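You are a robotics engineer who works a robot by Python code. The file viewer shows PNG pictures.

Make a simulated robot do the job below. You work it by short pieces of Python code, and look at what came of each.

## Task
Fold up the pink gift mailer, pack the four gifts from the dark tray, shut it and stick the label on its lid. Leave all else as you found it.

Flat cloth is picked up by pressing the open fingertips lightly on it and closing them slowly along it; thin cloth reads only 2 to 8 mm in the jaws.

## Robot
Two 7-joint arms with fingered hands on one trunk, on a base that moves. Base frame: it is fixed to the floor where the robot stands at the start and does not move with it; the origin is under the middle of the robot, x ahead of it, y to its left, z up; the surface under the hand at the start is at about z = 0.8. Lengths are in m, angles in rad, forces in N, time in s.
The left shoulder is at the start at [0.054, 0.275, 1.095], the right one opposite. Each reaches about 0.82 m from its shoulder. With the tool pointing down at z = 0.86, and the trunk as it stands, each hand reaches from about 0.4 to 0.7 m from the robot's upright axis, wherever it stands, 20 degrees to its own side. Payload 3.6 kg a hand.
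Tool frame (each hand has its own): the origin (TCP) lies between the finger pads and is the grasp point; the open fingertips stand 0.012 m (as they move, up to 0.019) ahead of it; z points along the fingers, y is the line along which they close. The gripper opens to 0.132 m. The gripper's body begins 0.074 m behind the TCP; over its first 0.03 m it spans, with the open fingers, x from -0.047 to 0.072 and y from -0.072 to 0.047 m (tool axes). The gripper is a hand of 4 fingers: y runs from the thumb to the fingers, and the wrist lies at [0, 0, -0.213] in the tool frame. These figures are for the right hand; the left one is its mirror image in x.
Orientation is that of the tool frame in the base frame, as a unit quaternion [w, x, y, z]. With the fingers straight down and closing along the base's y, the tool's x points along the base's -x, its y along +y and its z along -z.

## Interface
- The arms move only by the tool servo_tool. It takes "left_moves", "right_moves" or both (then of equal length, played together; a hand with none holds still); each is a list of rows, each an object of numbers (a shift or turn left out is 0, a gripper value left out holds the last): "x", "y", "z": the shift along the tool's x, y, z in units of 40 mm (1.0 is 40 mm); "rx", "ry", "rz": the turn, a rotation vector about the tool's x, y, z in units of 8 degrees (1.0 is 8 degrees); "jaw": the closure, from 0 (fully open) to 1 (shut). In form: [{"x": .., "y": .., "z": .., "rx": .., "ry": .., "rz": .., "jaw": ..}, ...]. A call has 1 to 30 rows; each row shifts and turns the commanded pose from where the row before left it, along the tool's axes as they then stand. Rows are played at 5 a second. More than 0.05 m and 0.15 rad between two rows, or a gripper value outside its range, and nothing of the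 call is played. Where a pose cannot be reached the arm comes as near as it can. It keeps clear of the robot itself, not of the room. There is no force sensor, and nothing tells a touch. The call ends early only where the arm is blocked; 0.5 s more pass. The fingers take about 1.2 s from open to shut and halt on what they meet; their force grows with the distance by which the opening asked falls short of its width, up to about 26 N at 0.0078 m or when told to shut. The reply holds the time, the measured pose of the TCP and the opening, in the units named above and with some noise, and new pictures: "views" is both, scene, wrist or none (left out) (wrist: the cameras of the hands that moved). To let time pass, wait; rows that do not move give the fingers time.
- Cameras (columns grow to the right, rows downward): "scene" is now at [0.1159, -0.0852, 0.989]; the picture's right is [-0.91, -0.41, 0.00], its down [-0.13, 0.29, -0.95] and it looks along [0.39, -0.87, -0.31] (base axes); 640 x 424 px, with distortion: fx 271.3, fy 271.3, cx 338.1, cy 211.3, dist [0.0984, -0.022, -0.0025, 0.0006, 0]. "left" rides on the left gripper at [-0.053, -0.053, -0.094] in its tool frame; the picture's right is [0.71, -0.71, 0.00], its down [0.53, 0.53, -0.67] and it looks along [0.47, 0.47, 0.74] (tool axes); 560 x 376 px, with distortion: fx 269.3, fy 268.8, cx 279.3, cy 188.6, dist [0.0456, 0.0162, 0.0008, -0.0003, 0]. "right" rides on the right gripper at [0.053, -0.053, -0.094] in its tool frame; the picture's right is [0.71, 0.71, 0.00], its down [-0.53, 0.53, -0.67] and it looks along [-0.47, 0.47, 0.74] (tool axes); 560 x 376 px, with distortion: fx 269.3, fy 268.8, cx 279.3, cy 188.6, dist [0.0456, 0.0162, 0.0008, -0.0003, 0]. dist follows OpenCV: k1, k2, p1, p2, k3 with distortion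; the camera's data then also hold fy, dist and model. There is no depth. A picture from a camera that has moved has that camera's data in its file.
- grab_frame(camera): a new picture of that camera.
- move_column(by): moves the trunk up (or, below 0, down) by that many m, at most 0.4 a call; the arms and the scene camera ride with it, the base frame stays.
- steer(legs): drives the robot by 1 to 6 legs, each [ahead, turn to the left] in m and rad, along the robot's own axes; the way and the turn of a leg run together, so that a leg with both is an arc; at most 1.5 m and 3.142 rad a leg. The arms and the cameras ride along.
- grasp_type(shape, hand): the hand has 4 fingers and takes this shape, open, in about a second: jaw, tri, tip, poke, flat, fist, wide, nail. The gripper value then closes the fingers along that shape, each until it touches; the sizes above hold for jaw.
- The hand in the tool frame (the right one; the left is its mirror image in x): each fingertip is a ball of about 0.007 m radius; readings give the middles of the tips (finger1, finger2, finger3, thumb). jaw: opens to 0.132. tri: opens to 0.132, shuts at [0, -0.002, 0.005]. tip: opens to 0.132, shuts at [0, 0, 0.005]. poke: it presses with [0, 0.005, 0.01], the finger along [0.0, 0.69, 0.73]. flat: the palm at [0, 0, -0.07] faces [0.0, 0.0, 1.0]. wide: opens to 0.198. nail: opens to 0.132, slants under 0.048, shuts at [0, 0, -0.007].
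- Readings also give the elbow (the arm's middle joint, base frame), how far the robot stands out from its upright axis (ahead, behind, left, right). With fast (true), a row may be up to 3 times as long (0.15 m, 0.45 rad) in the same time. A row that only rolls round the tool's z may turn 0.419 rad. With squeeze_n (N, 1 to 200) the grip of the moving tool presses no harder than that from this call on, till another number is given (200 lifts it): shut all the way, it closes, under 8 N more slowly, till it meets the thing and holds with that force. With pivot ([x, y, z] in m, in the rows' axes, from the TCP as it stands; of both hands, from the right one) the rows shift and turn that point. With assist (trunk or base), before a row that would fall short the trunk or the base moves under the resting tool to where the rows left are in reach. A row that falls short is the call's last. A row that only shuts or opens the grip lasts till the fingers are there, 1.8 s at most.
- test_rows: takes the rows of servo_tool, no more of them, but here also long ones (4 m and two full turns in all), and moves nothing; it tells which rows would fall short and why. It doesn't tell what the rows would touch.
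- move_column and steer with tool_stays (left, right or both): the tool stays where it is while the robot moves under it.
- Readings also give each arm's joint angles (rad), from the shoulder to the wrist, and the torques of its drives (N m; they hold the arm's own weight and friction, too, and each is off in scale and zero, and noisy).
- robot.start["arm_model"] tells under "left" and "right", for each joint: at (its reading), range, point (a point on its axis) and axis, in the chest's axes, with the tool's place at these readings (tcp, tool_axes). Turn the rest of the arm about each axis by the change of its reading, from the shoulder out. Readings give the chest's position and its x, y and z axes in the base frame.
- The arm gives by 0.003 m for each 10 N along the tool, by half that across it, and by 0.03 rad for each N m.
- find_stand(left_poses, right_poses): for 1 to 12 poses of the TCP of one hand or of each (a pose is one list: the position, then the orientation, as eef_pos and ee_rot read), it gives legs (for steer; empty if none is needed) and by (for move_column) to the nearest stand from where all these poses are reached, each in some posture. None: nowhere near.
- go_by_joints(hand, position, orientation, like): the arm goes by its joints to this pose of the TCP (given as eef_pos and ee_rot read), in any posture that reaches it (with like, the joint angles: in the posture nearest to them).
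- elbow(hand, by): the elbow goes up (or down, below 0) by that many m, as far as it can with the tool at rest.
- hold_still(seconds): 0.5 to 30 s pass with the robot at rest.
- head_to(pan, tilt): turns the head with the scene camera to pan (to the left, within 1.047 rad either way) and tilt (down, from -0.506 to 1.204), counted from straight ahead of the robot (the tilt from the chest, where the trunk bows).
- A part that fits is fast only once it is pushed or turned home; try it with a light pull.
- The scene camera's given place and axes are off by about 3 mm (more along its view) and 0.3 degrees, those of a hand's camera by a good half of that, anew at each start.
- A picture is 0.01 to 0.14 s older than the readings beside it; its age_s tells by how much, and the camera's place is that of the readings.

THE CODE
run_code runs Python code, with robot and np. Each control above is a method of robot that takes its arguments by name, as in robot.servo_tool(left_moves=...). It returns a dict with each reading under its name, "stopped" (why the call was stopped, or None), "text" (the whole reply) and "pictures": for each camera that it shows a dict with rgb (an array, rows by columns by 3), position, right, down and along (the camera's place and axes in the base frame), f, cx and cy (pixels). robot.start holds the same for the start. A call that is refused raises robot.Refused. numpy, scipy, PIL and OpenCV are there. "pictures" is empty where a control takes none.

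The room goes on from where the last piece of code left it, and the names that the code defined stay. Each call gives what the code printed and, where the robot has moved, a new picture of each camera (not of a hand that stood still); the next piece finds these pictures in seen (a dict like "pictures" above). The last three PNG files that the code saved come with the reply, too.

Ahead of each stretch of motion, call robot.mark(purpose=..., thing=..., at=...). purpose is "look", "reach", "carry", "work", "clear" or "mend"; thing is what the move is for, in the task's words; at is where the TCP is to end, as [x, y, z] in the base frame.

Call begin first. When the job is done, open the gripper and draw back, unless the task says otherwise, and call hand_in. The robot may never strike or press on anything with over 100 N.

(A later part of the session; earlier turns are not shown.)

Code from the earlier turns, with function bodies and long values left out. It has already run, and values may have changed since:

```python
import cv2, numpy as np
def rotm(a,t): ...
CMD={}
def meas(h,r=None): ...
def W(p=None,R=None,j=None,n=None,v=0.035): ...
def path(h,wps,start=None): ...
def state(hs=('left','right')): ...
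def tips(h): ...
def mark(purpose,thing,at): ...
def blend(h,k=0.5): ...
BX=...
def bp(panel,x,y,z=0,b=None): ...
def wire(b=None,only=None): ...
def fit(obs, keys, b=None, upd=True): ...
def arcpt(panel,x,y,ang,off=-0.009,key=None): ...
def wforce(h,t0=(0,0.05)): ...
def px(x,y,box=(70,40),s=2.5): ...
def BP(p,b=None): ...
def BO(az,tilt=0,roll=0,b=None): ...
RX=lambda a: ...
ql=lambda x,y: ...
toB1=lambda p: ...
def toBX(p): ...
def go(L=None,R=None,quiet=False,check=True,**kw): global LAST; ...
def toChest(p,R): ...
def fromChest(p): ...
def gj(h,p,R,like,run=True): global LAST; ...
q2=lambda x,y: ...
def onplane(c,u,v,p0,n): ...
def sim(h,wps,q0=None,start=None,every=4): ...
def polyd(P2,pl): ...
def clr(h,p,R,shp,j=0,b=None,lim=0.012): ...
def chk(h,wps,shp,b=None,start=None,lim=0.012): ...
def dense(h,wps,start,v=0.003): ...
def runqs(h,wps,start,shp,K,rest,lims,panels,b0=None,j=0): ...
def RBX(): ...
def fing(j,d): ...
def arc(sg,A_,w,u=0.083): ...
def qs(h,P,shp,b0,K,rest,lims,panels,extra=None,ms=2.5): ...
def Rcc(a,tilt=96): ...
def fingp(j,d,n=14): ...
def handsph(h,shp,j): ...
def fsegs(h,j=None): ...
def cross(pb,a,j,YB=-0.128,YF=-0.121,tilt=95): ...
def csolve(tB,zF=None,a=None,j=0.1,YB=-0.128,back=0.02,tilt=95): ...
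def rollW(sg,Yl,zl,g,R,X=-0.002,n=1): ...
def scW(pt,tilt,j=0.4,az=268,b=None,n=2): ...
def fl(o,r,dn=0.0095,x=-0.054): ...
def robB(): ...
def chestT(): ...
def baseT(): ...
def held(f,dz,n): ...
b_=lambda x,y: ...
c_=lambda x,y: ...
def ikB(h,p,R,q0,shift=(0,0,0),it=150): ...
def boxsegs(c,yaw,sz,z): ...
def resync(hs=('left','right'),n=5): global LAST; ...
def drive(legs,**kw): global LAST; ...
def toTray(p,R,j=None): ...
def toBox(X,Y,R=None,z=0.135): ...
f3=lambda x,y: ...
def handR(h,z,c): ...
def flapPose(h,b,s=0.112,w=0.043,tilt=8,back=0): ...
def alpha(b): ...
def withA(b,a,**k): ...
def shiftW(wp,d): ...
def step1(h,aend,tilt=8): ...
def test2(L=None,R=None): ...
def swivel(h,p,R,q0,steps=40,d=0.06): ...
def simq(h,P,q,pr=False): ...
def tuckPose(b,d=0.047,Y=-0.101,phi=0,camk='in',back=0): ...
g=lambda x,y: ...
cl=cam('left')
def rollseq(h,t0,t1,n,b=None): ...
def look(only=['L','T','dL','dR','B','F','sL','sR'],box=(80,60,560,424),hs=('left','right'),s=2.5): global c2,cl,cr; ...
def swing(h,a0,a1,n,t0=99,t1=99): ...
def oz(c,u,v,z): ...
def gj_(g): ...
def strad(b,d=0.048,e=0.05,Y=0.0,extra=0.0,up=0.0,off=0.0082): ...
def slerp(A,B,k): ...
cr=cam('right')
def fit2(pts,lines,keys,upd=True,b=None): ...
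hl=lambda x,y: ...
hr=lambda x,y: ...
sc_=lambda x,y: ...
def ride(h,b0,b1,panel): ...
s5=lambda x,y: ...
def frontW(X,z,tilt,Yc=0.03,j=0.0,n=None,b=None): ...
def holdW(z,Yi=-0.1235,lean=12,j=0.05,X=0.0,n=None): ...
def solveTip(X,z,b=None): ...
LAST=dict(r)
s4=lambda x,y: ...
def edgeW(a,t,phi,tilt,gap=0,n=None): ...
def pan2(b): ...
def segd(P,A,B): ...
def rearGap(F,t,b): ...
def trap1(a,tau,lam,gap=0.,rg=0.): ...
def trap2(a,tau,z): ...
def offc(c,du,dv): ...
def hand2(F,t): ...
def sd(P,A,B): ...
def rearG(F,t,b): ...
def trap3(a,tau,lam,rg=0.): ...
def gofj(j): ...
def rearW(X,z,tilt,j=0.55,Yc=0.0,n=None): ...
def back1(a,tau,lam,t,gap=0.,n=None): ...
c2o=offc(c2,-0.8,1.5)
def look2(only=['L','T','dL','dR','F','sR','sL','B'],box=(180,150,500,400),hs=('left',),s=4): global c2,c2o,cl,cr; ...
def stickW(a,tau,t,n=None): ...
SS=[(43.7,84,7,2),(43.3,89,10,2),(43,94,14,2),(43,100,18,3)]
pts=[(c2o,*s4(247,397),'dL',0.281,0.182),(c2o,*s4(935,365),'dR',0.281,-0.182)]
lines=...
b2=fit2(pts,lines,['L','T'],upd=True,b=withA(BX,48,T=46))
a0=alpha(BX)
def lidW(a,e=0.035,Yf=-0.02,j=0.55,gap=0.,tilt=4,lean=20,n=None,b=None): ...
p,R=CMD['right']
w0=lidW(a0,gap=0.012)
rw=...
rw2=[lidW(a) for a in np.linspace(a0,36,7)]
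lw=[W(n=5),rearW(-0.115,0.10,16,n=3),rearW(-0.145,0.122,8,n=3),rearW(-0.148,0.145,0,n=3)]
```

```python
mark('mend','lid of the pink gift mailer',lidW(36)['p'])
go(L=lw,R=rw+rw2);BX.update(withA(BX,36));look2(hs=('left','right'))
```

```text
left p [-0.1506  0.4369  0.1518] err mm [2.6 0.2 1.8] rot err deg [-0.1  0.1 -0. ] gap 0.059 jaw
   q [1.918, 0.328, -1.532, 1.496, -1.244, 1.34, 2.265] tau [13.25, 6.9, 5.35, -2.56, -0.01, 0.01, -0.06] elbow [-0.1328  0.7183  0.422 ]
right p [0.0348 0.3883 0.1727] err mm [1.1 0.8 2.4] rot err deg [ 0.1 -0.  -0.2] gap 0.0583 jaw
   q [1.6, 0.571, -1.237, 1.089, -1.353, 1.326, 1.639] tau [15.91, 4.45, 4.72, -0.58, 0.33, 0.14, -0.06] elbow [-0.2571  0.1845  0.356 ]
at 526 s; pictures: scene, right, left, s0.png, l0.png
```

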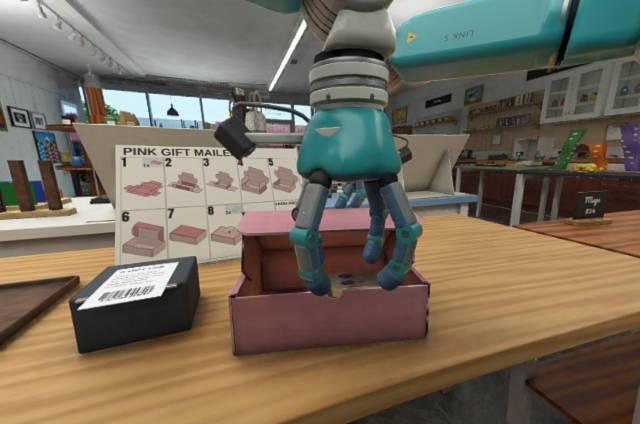

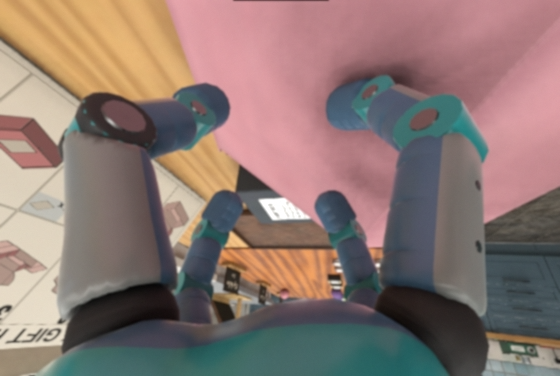

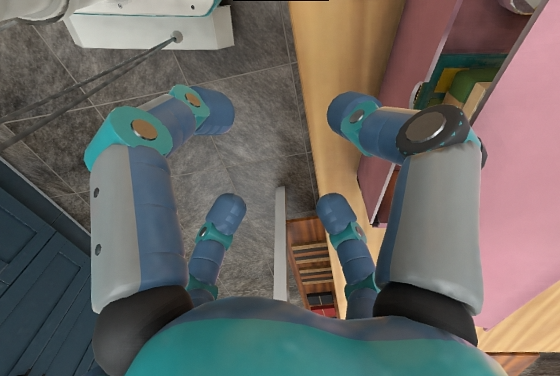

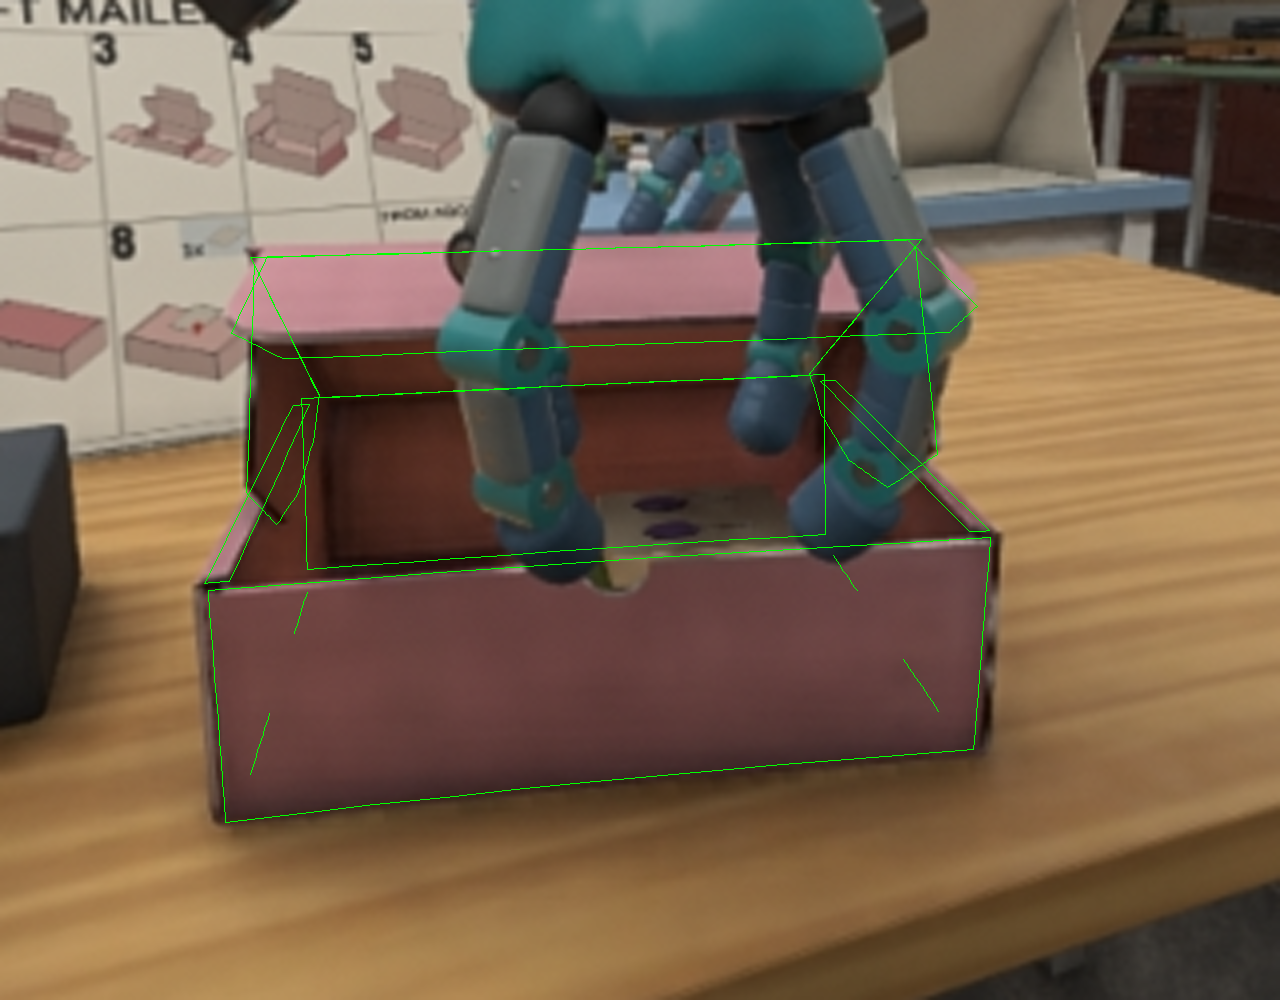

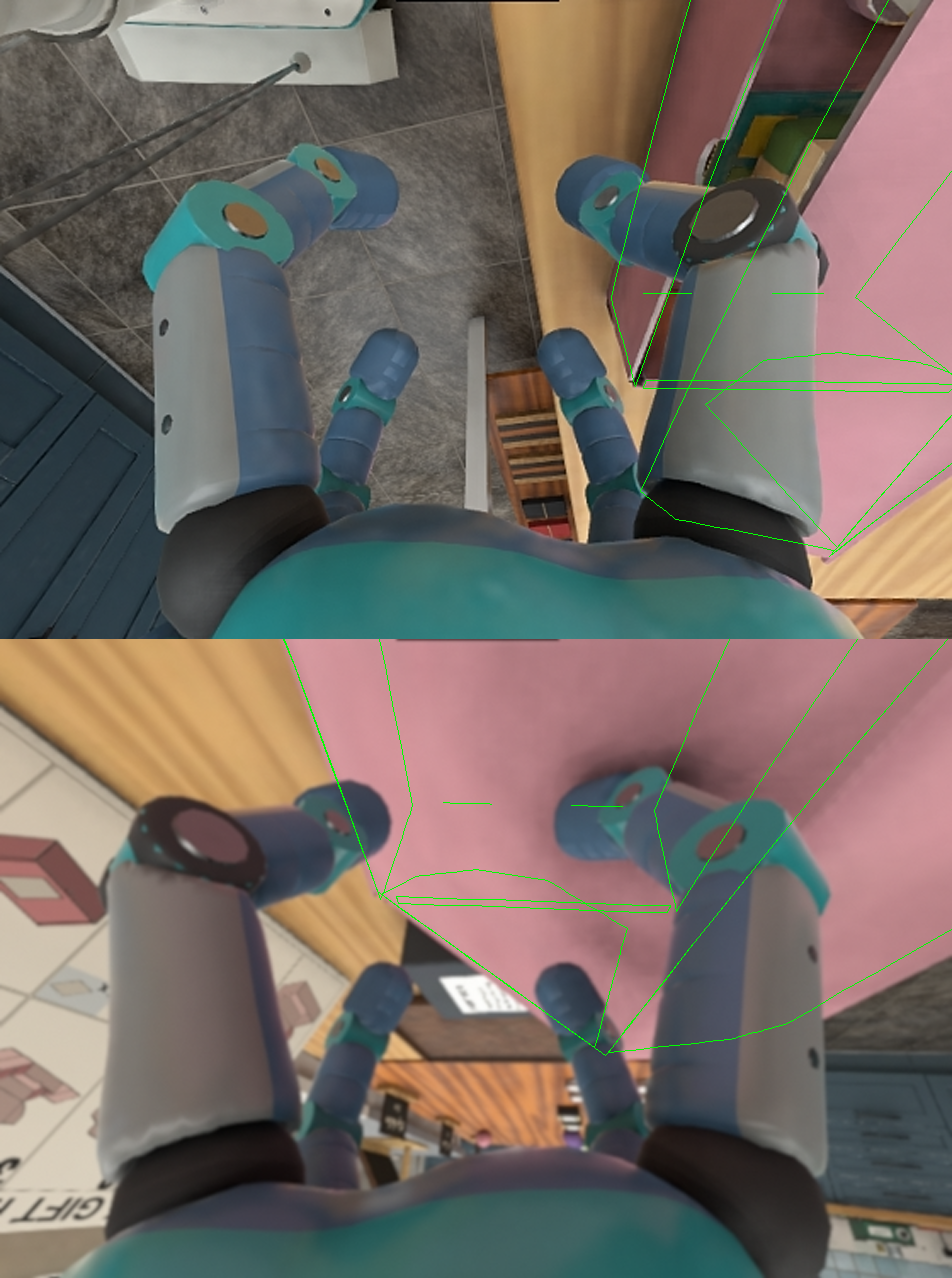

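```python
pts=[(c2o,*s4(247,250),'L',0.31,0.113),(cl,*hl(828,562),'L',0.31,-0.113),(cr,*hr(376,893),'B',0.157,0.121)]
lines=[(cl,*hl(915,12),'T',(0.383,-0.092),(0.383,0.092)),(cl,*hl(812,190),'T',(0.383,-0.092),(0.383,0.092)),
(c2o,*s4(380,337),'T',(0.383,-0.092),(0.383,0.092)),(c2o,*s4(660,324),'T',(0.383,-0.092),(0.383,0.092)),(c2o,*s4(660,234),'L',(0.31,-0.113),(0.31,0.113))]
b2=fit2(pts,lines,['B','L','T'],upd=True);print(pan2(b2),[toBX(t) for t in tips('right')])
PROF=lambda h:np.interp(h,[0,0.013,0.039],[0.011,0.0175,0.0245])
def back2(a,tau,h,t,gap=0.,n=None):
    E=pan2(withA(BX,a,T=tau))[2];e=np.radians(t);u=np.array([np.cos(e),np.sin(e)]);v=np.array([-np.sin(e),np.cos(e)])
    F=E-(PROF(h)+gap)*u-h*v;return rearW(F[0],F[1],t,Yc=-0.008,n=n)
a0,t0=alpha(BX),BX['T']
SB=[(a0,t0,.013,-2,0.004,3),(a0,t0,.013,-2,0,1),(a0,t0+9,.013,-2,0,2),(a0,62,.013,-1,0,2),(a0,71,.013,0,0,2),(a0,80,.013,1,0,2)]
for s in SB: w=back2(*s);print(np.round(s[:2]),toBX(w['p']+w['R']@[0,-gofj(.55)/.7071,0.005]))
blend('left',0.7)
go(L=[back2(*s) for s in SB]);BX['T']=80;look2(hs=('left','right'));state(['right'])
```

```text
{'B': 83.1, 'L': 60.1, 'T': 43.8} alpha 36.8 res [ 1.   0.5  5.  -0.4  2.7  4.   0.2  0.  -0.6  0.   1.9]
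[array([0.0884, 0.0794]), array([-0.0342,  0.171 ]), array([-0.1067,  0.162 ])] [array([-0.0032, -0.0204,  0.1574]), array([-0.0029,  0.0279,  0.1757]), array([0.048 , 0.0267, 0.1789]), array([ 0.0473, -0.0214,  0.1595])]
[37. 44.] [-0.1286  0.0159  0.1497]
[37. 44.] [-0.1246  0.0159  0.1496]
[37. 53.] [-0.1223  0.0159  0.1384]
[37. 62.] [-0.118   0.0159  0.1272]
[37. 71.] [-0.1121  0.0159  0.1169]
[37. 80.] [-0.1047  0.0159  0.1077]
left p [-0.1141  0.4173  0.1112] err mm [-0.8 -0.6 -1. ] rot err deg [ 0.1  0.  -0.3] gap 0.0594 jaw
   q [1.847, 0.234, -1.585, 1.295, -1.293, 1.312, 2.138] tau [14.34, 7.95, 4.64, -3.97, -0.6, -0.16, 0.01] elbow [-0.1321  0.6992  0.3907]
right p [0.0347 0.3881 0.1731] err mm [1.  0.5 2.8] rot err deg [ 0.1  0.1 -0.2] gap 0.0583 jaw
   q [1.6, 0.569, -1.237, 1.086, -1.353, 1.328, 1.635] tau [15.67, 4.11, 4.62, -0.33, 0.52, 0.13, 0.0] elbow [-0.2571  0.1845  0.356 ]
at 529 s; pictures: scene, left, s0.png, l0.png
```

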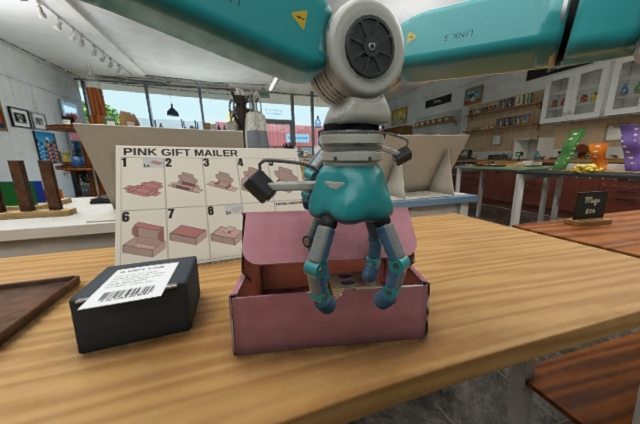

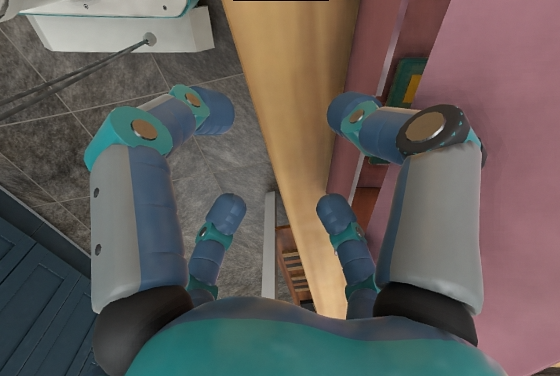

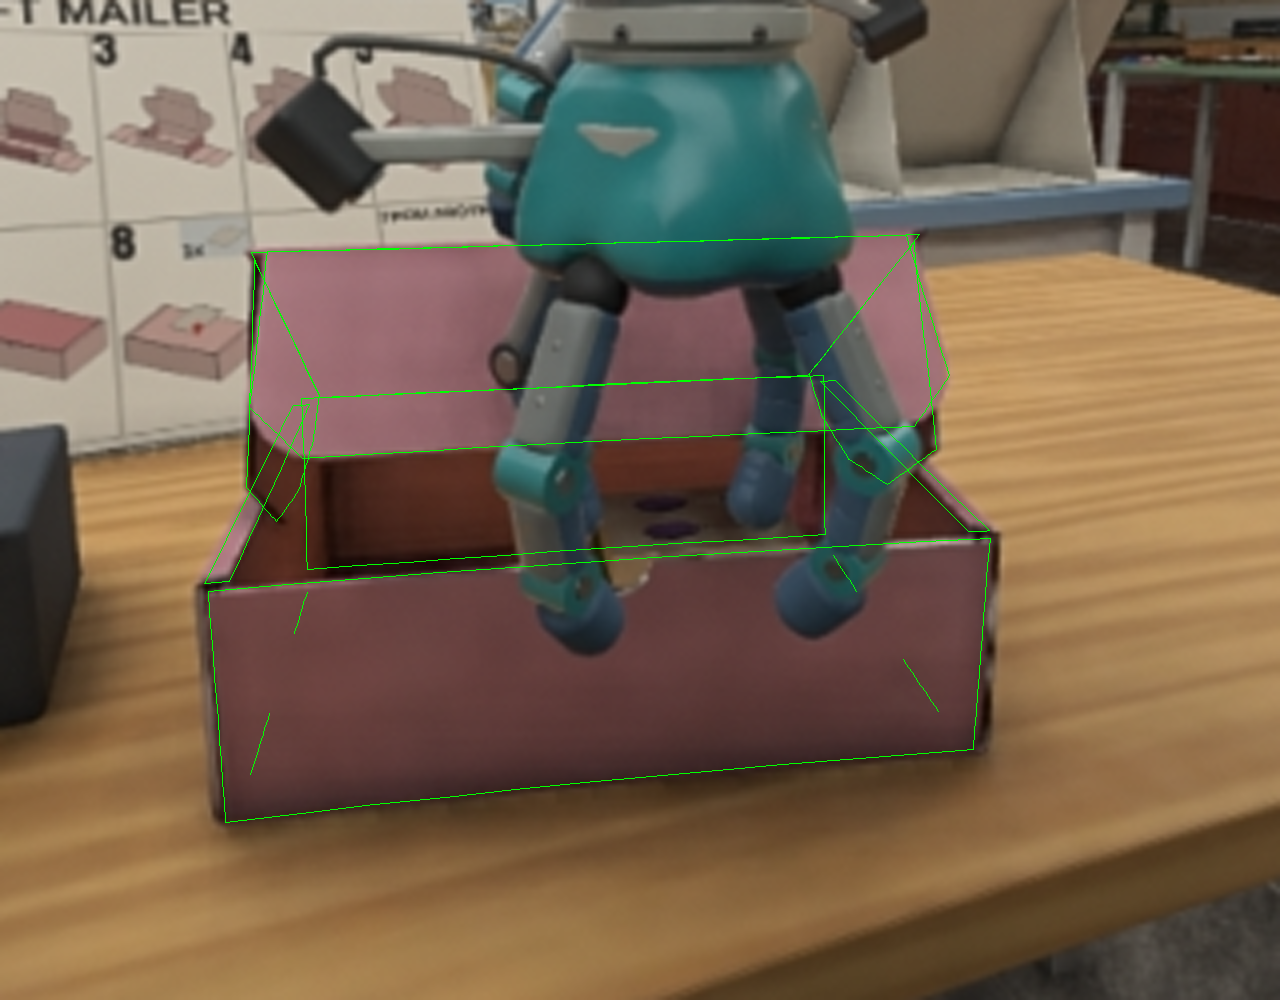

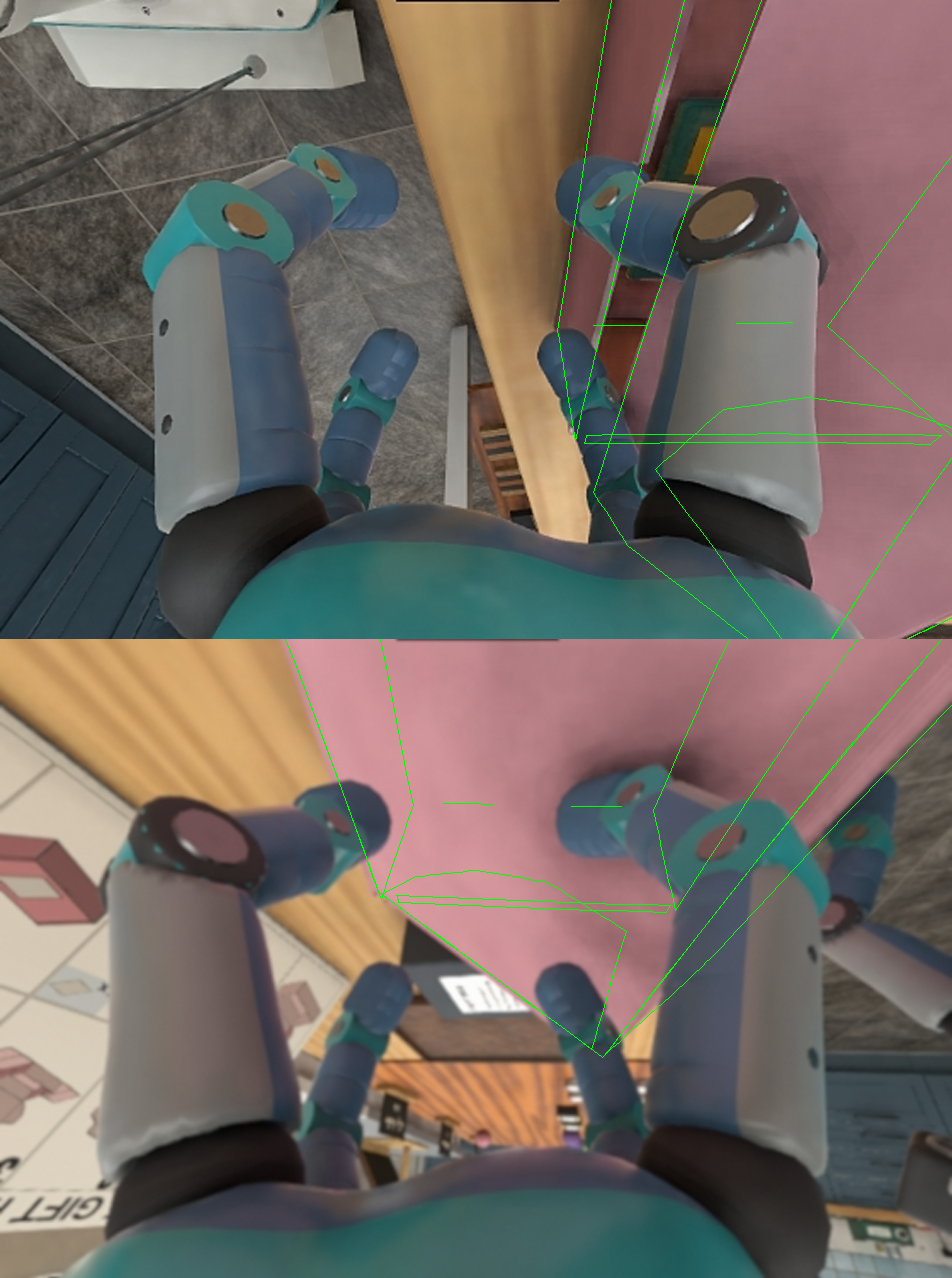

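```python
SB=[(a0,87,.0125,2,0,2),(a0,94,.0115,4,0,2),(a0,100,.010,6,0,2)]
for s in SB: w=back2(*s);print(np.round(s[:2]),toBX(w['p']+w['R']@[0,-gofj(.55)/.7071,0.005]),pan2(withA(BX,s[0],T=s[1]))[2],clr('left',w['p'],w['R'],'jaw',0.55,withA(BX,s[0],T=s[1]),0.012))
go(L=[back2(*s) for s in SB]);BX['T']=100;look2(hs=('left','right'));state(['right']);print([toBX(t) for t in tips('left')])
```

```text
[37. 87.] [-0.0977  0.0159  0.1018] [-0.0809  0.1149] {'T': ('f3', 4)}
[37. 94.] [-0.0896  0.0159  0.097 ] [-0.0737  0.1096] {'F': ('thtip', 10), 'T': ('th', 4)}
[ 37. 100.] [-0.082   0.0159  0.0942] [-0.0671  0.1058] {'F': ('f3tip', 6), 'T': ('f3', 3)}
left p [-0.0938  0.4097  0.0951] err mm [-2.1 -2.5 -1.6] rot err deg [ 0.2  0.1 -0.4] gap 0.0586 jaw
   q [1.838, 0.215, -1.628, 1.272, -1.374, 1.253, 2.15] tau [15.86, 9.79, 4.37, -3.88, -0.77, -0.15, 0.15] elbow [-0.1347  0.6944  0.3851]
right p [0.033  0.3878 0.1745] err mm [-0.7  0.3  4.2] rot err deg [ 0.1  0.1 -0.2] gap 0.0583 jaw
   q [1.6, 0.569, -1.237, 1.084, -1.353, 1.328, 1.635] tau [15.74, 3.52, 4.45, -0.2, 0.54, 0.19, -0.01] elbow [-0.2571  0.1845  0.356 ]
[array([-0.1326,  0.0147,  0.088 ]), array([-0.1326, -0.0361,  0.0873]), array([-0.0813, -0.0364,  0.0913]), array([-0.081 ,  0.0135,  0.0927])]
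at 531 s; pictures: scene, left, s0.png, l0.png
```

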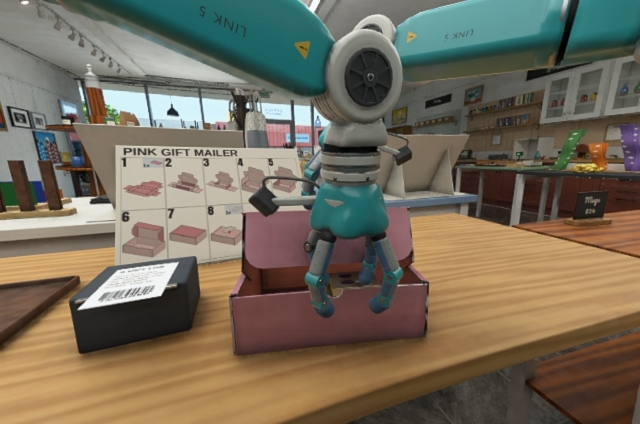

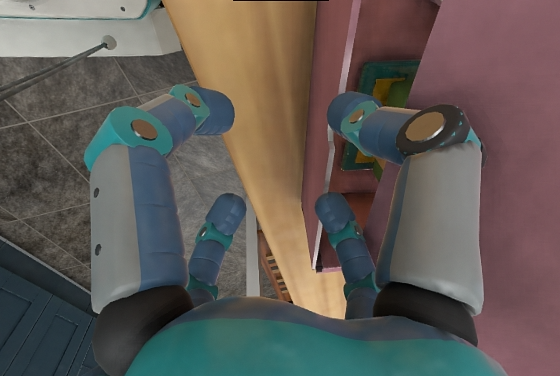

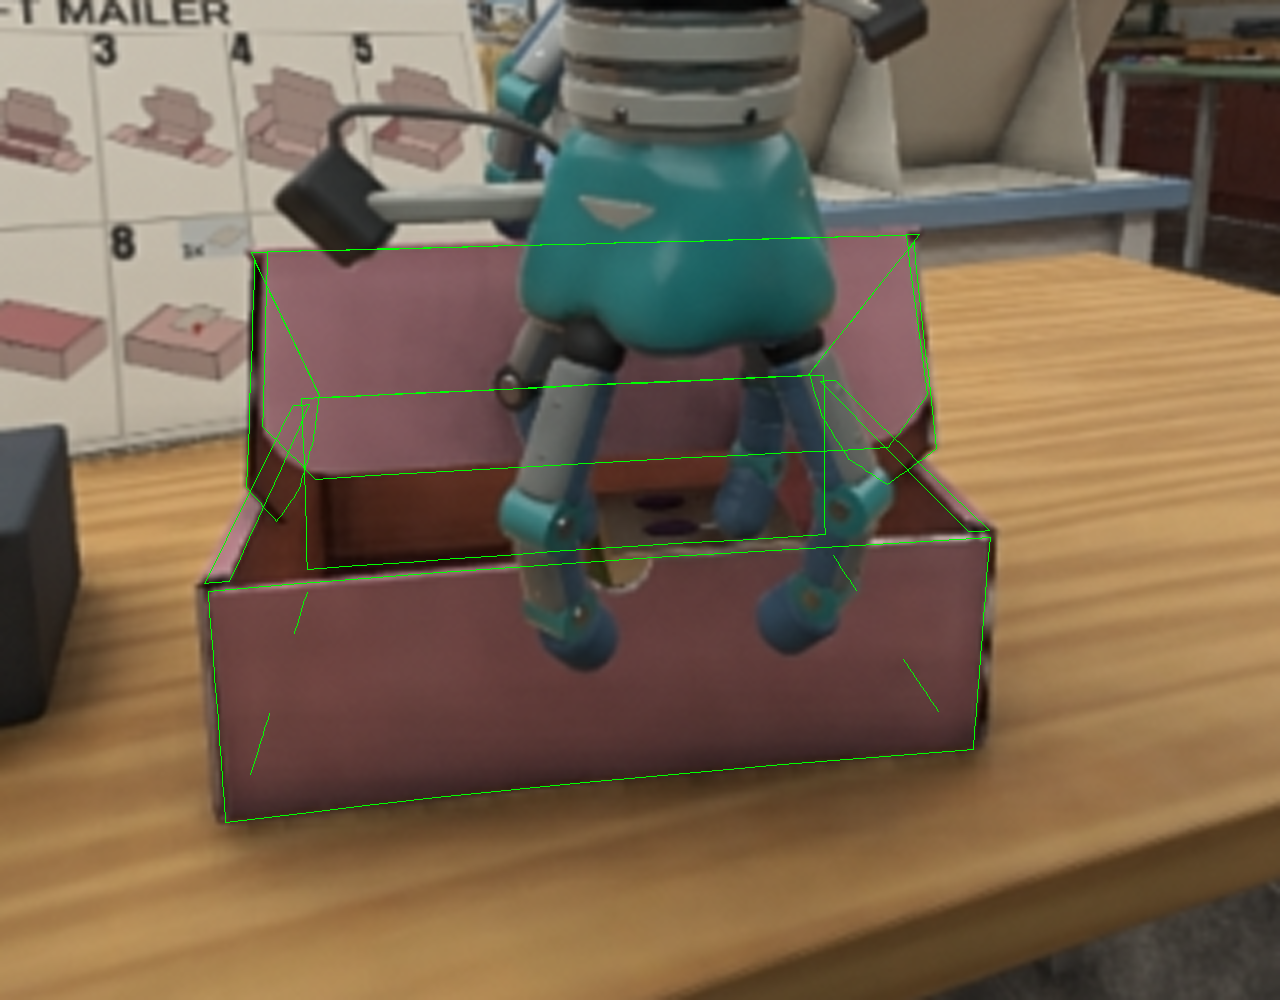

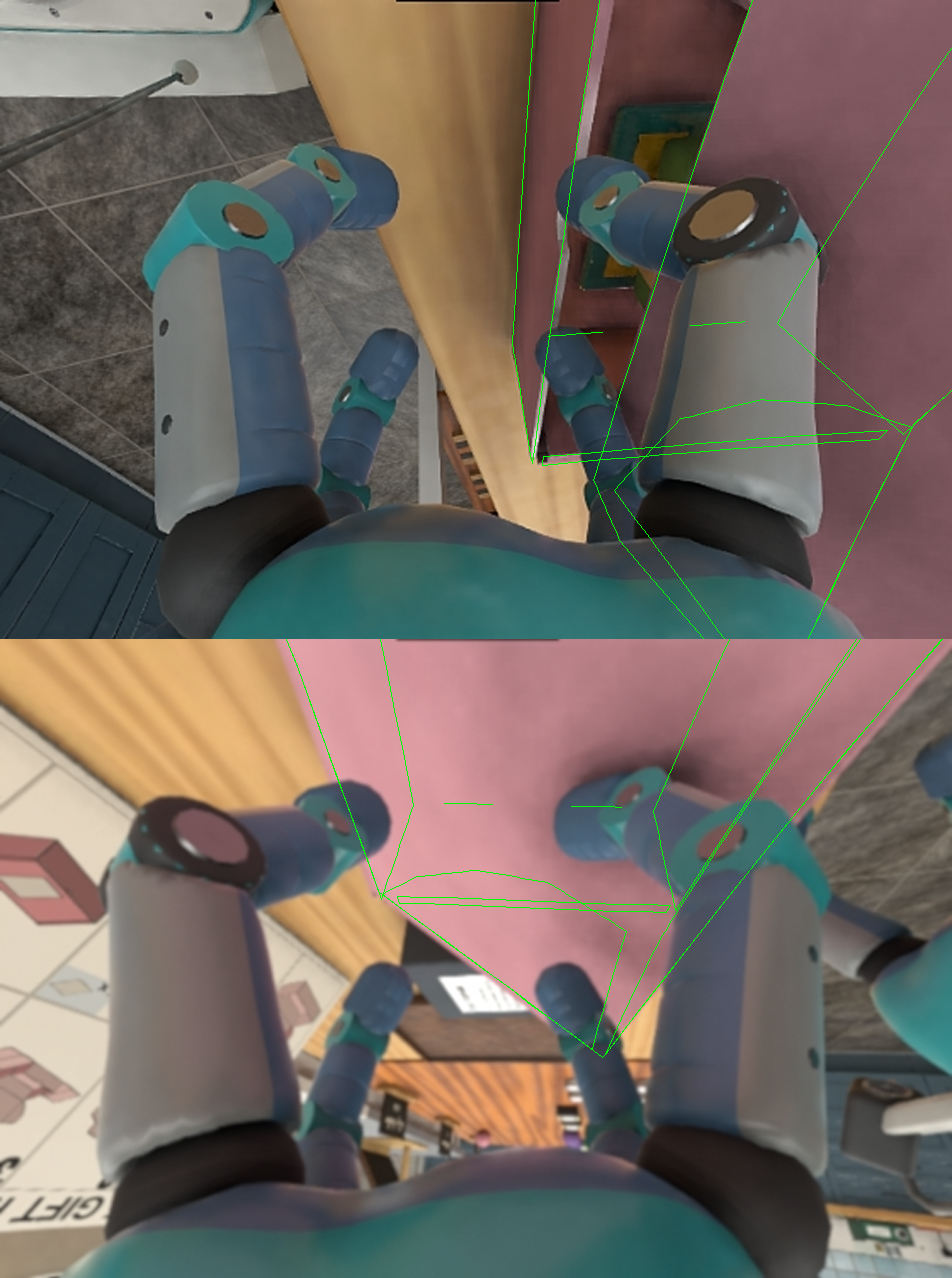

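```python
mark('work','lid of the pink gift mailer',lidW(22)['p'])
p,R=CMD['left']
rw=[lidW(a,n=1) for a in np.linspace(35,21,10)]
lw=[W(p+[0,0,0.001],R,n=6),W(p+RBX()@[-0.002,0,0.001],R,n=4)]
go(L=lw,R=rw);BX.update(withA(BX,22,T=99));look2(hs=('left','right'))
```

```text
left p [-0.0926  0.4121  0.0973] err mm [ 1.  -0.7 -0.4] rot err deg [ 0.  -0.1 -0.2] gap 0.0593 jaw
   q [1.841, 0.222, -1.628, 1.283, -1.375, 1.251, 2.161] tau [13.72, 7.39, 4.3, -2.46, -0.24, -0.1, -0.02] elbow [-0.1363  0.6973  0.3864]
right p [0.0182 0.3915 0.149 ] err mm [ 0.6 -0.3  4.7] rot err deg [ 0.   0.2 -0.2] gap 0.0585 jaw
   q [1.553, 0.607, -1.257, 1.208, -1.384, 1.274, 1.702] tau [13.49, 2.4, 3.99, -0.14, 0.5, 0.07, -0.03] elbow [-0.2596  0.1734  0.3442]
at 534 s; pictures: scene, right, s0.png, l0.png
```

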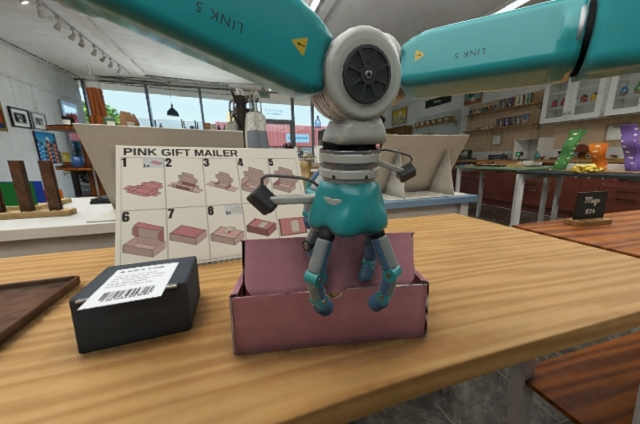

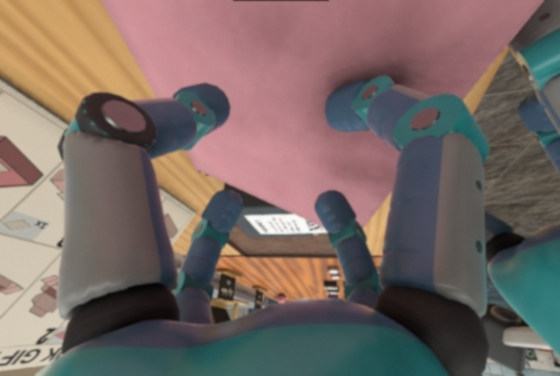

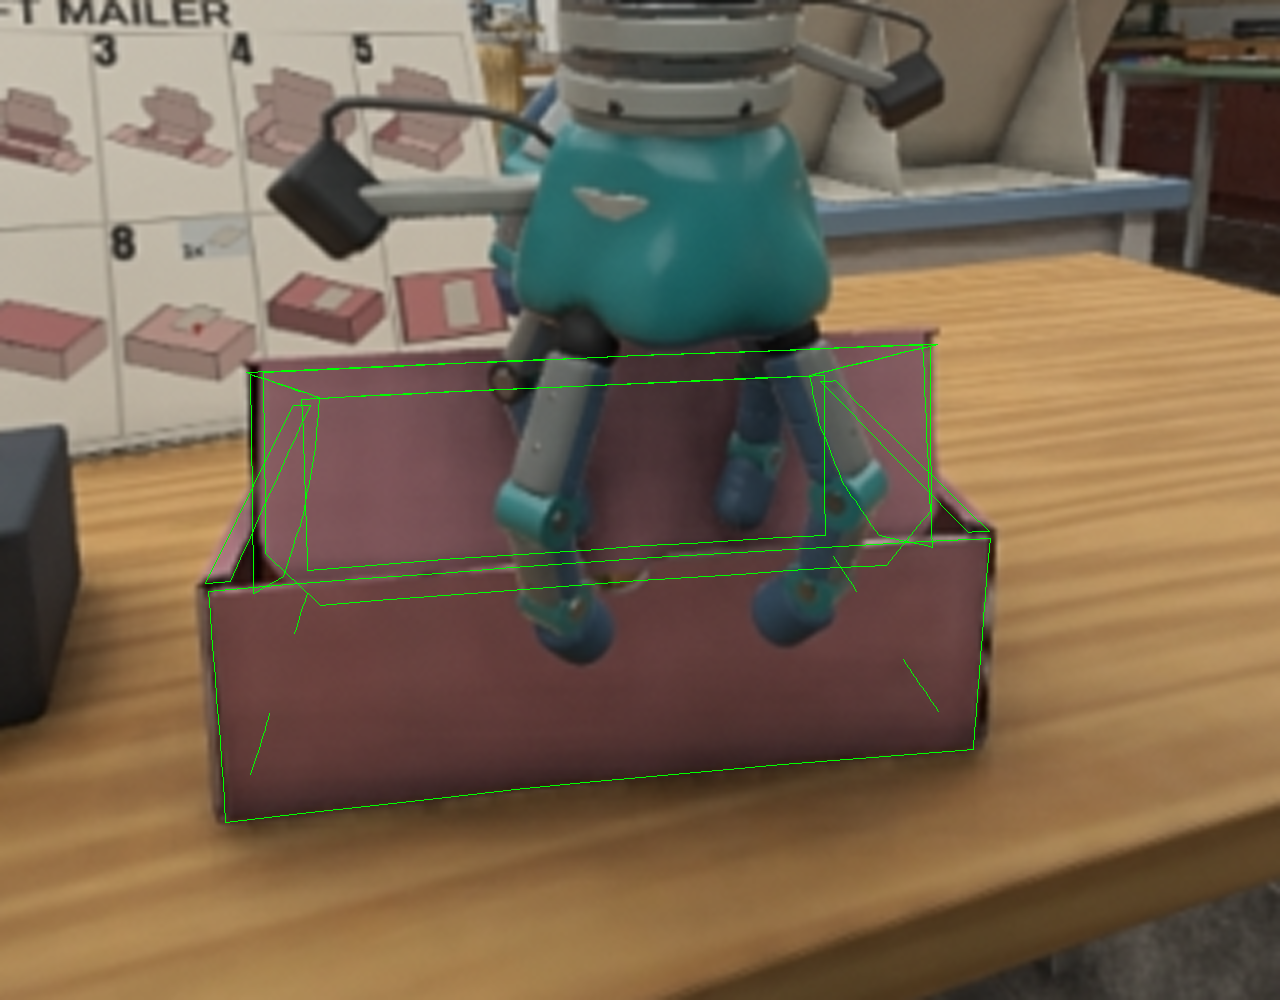

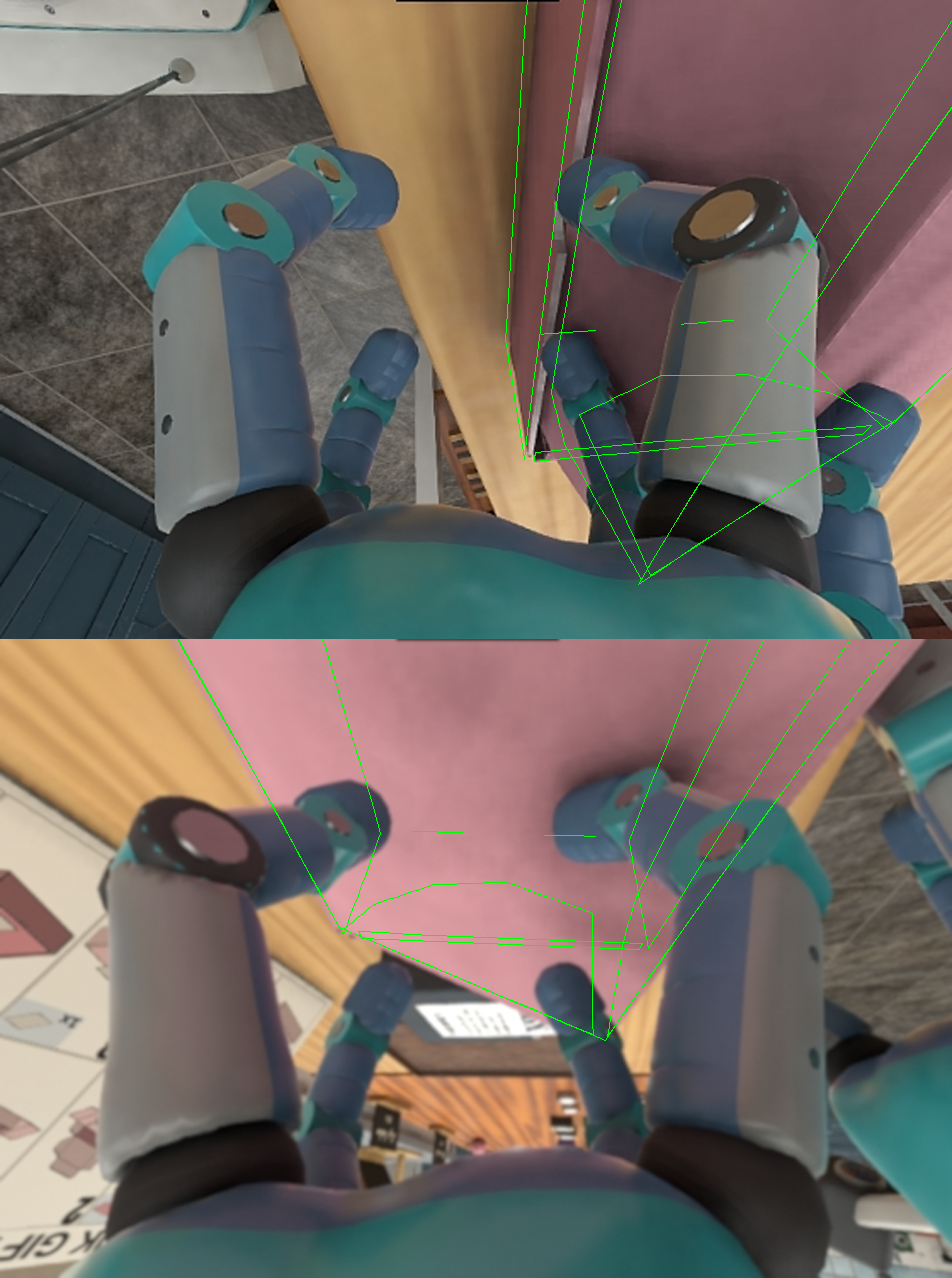

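```python
o=BP((0.0025,0,0));BX.update(x=float(o[0]),y=float(o[1]),B=85.0);BX.update(withA(BX,23.5,T=97))
p,R=CMD['left']
lw=[W(p+RBX()@[-0.008,0,0.002],R,n=2),W(p+RBX()@[-0.03,0.01,0.012],R,n=3),W(p+RBX()@[-0.045,0.05,0.03],R,n=5)]
rw=[W(n=1)]
for a,Bv,g in zip(np.linspace(20,0,11),np.linspace(85.5,90,11),np.linspace(-0.001,-0.004,11)):
    rw.append(lidW(a,gap=g,b=dict(BX,B=Bv),n=1))
print([toBX(w['p']) for w in rw[1::5]],toBX(CMD['right'][0]))
mark('work','lid of the pink gift mailer',rw[-1]['p'])
go(L=lw,R=rw);BX['B']=88;BX.update(withA(BX,0,T=86));look2(hs=('left','right'));print([toBX(t) for t in tips('right')])
```

```text
[array([0.0003, 0.0001, 0.1418]), array([-0.0096,  0.0001,  0.1209]), array([-0.0156,  0.0001,  0.0991])] [0.0023 0.0001 0.1443]
left p [-0.1246  0.472   0.1266] err mm [-0.2 -0.6 -1.1] rot err deg [ 0.1 -0.1  0. ] gap 0.0592 jaw
   q [1.92, 0.438, -1.634, 1.66, -1.363, 1.223, 2.323] tau [13.06, 5.98, 4.98, -2.83, -0.06, 0.06, -0.07] elbow [-0.1233  0.7537  0.4285]
right p [0.0022 0.3957 0.1025] err mm [ 1.8 -0.6  3.4] rot err deg [ 0.2  0.1 -0.2] gap 0.0585 jaw
   q [1.484, 0.627, -1.292, 1.318, -1.443, 1.19, 1.765] tau [15.33, 4.0, 4.94, -0.55, 0.21, -0.15, -0.05] elbow [-0.265   0.1574  0.3192]
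[array([-0.0401, -0.0226,  0.0855]), array([-0.0388,  0.0267,  0.1056]), array([0.0121, 0.0255, 0.1086]), array([ 0.0114, -0.0226,  0.0892])]
at 536 s; pictures: scene, right, left, s0.png, l0.png
```

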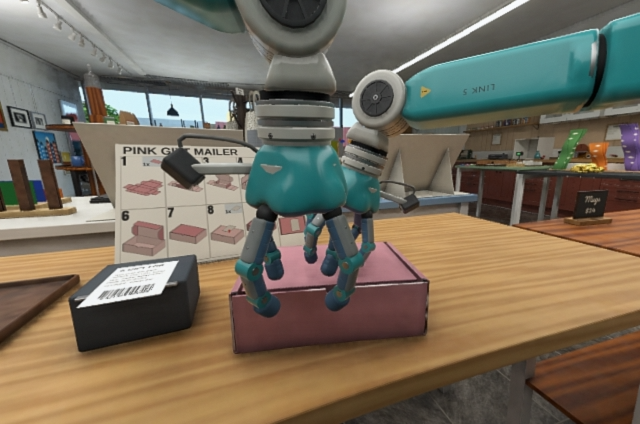

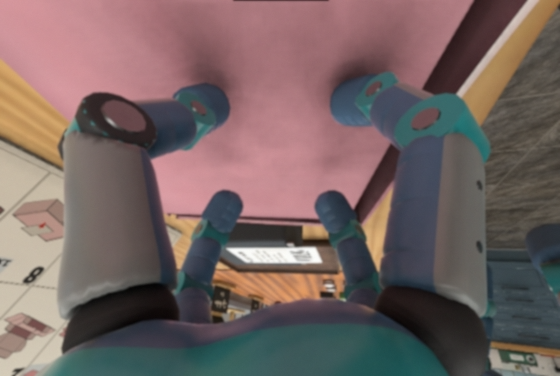

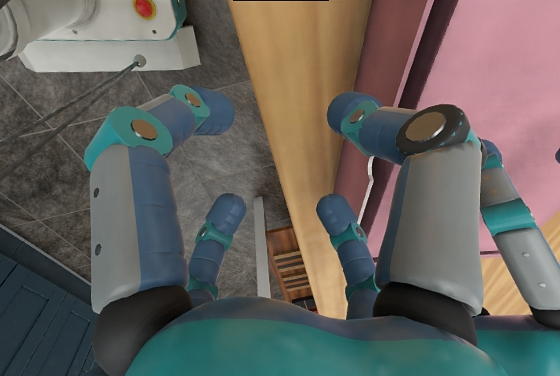

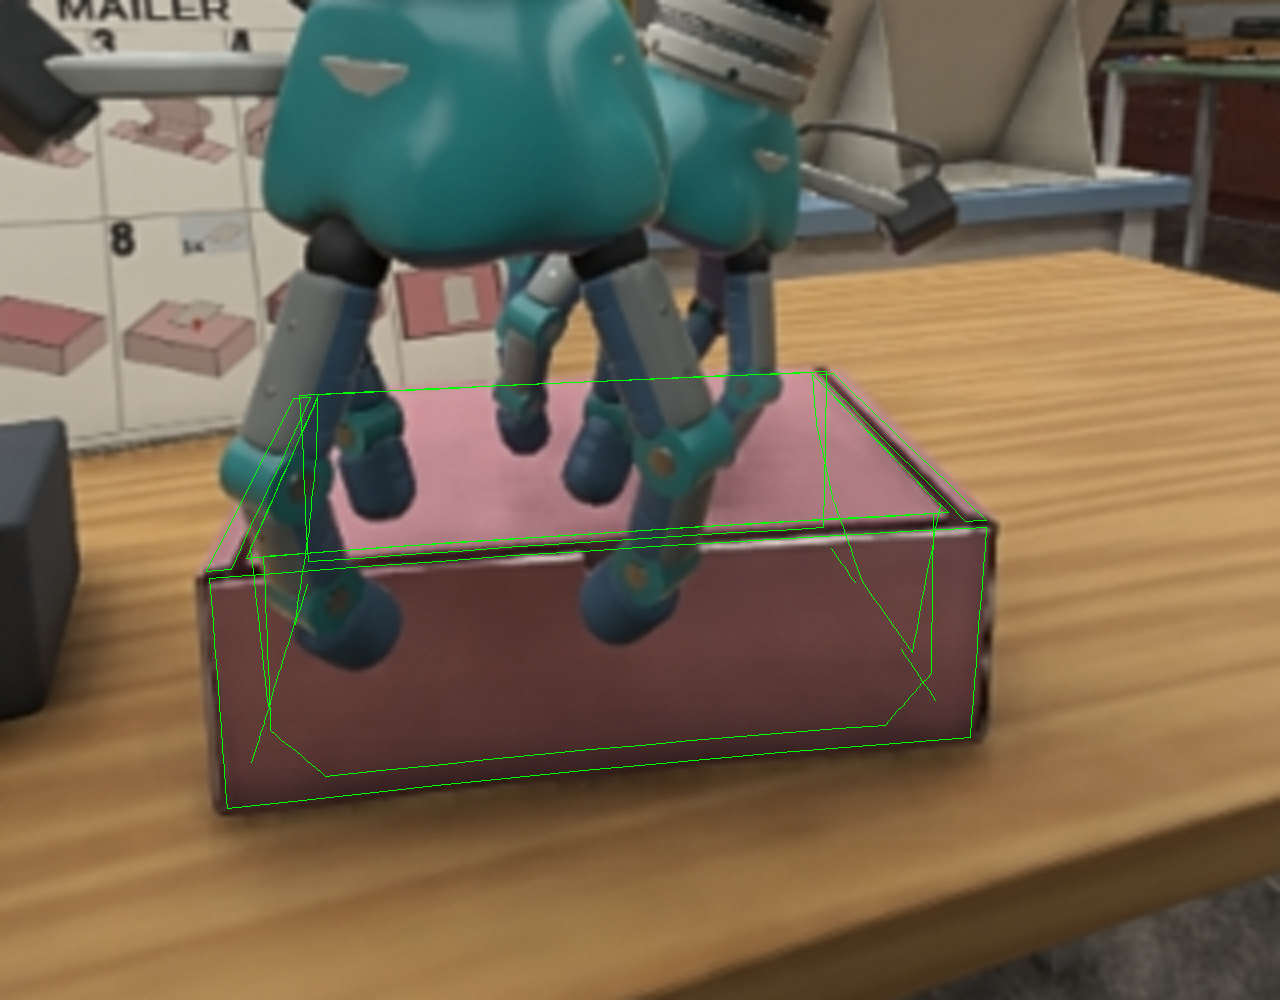

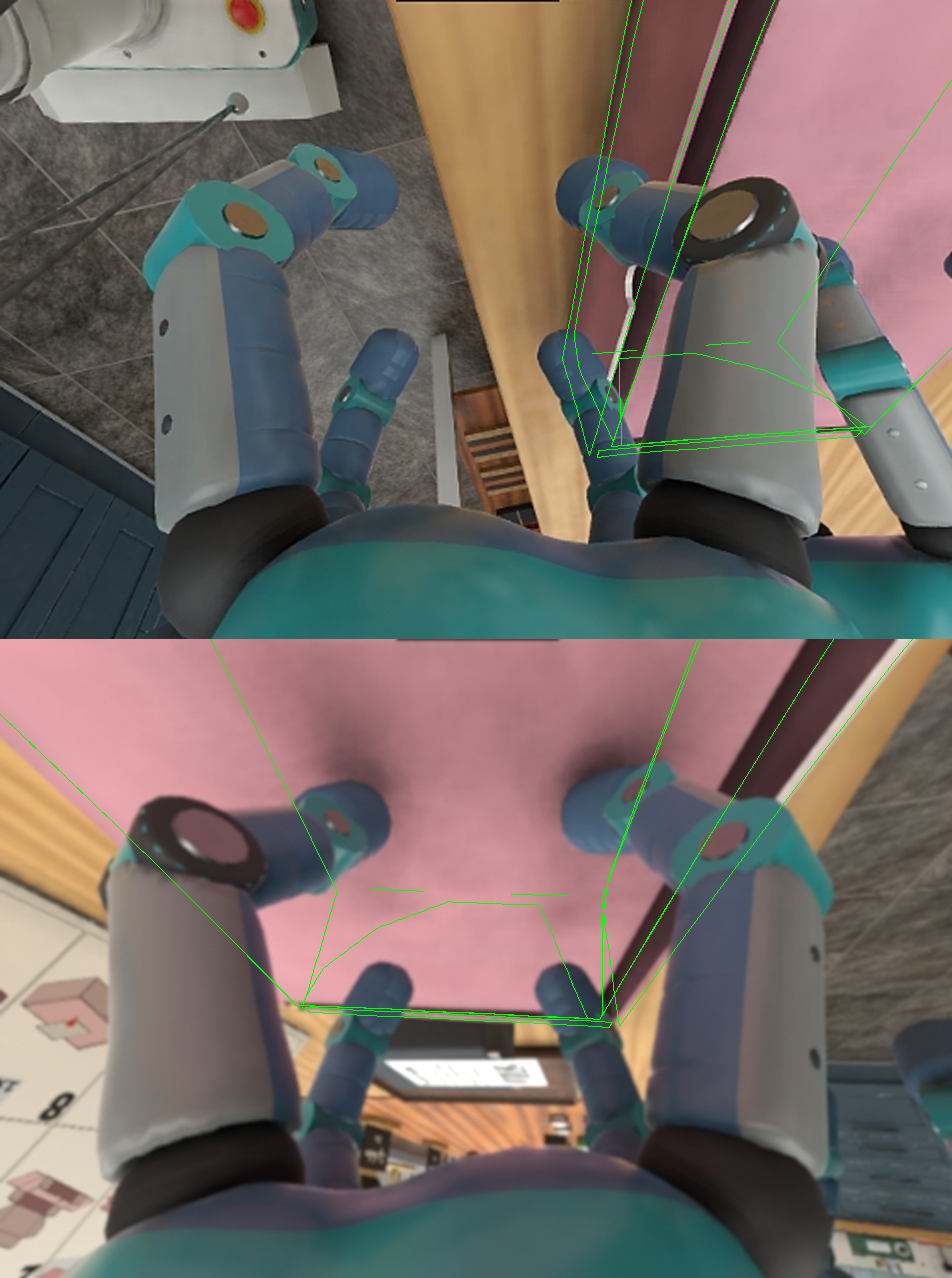

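```python
p,R=CMD['right']
go(R=[W(p+RBX()@[-0.001,0,-0.003],R,n=2),W(p+RBX()@[-0.004,0,-0.0035],R,n=2),W(n=2)]);print([toBX(t) for t in tips('right')])
mark('clear','lid of the pink gift mailer',p+[0,0,0.04])
go(R=[W(p+RBX()@[-0.004,0,0.004],R,n=3),W(p+RBX()@[-0.004,-0.015,0.035],R,n=3),W(n=4)]);look2(hs=('left','right'))
```

```text
right p [-0.0027  0.3959  0.1006] err mm [ 0.7 -1.5  5. ] rot err deg [ 0.1  0.1 -0.2] gap 0.0579 jaw
   q [1.478, 0.635, -1.295, 1.342, -1.45, 1.182, 1.778] tau [14.97, 4.0, 5.24, -0.34, 0.29, -0.11, -0.01] elbow [-0.2678  0.1575  0.3168]
[array([-0.0436, -0.0215,  0.0859]), array([-0.0436,  0.0256,  0.1036]), array([0.0073, 0.0244, 0.1067]), array([ 0.0066, -0.0237,  0.0874])]
right p [-0.0064  0.3839  0.1369] err mm [0.9 1.  2.8] rot err deg [ 0.3 -0.  -0.3] gap 0.0584 jaw
   q [1.52, 0.693, -1.262, 1.375, -1.407, 1.239, 1.777] tau [15.86, 4.13, 5.77, -0.72, 0.18, -0.22, -0.04] elbow [-0.2731  0.1439  0.3384]
at 540 s; pictures: scene, right, s0.png, l0.png
```

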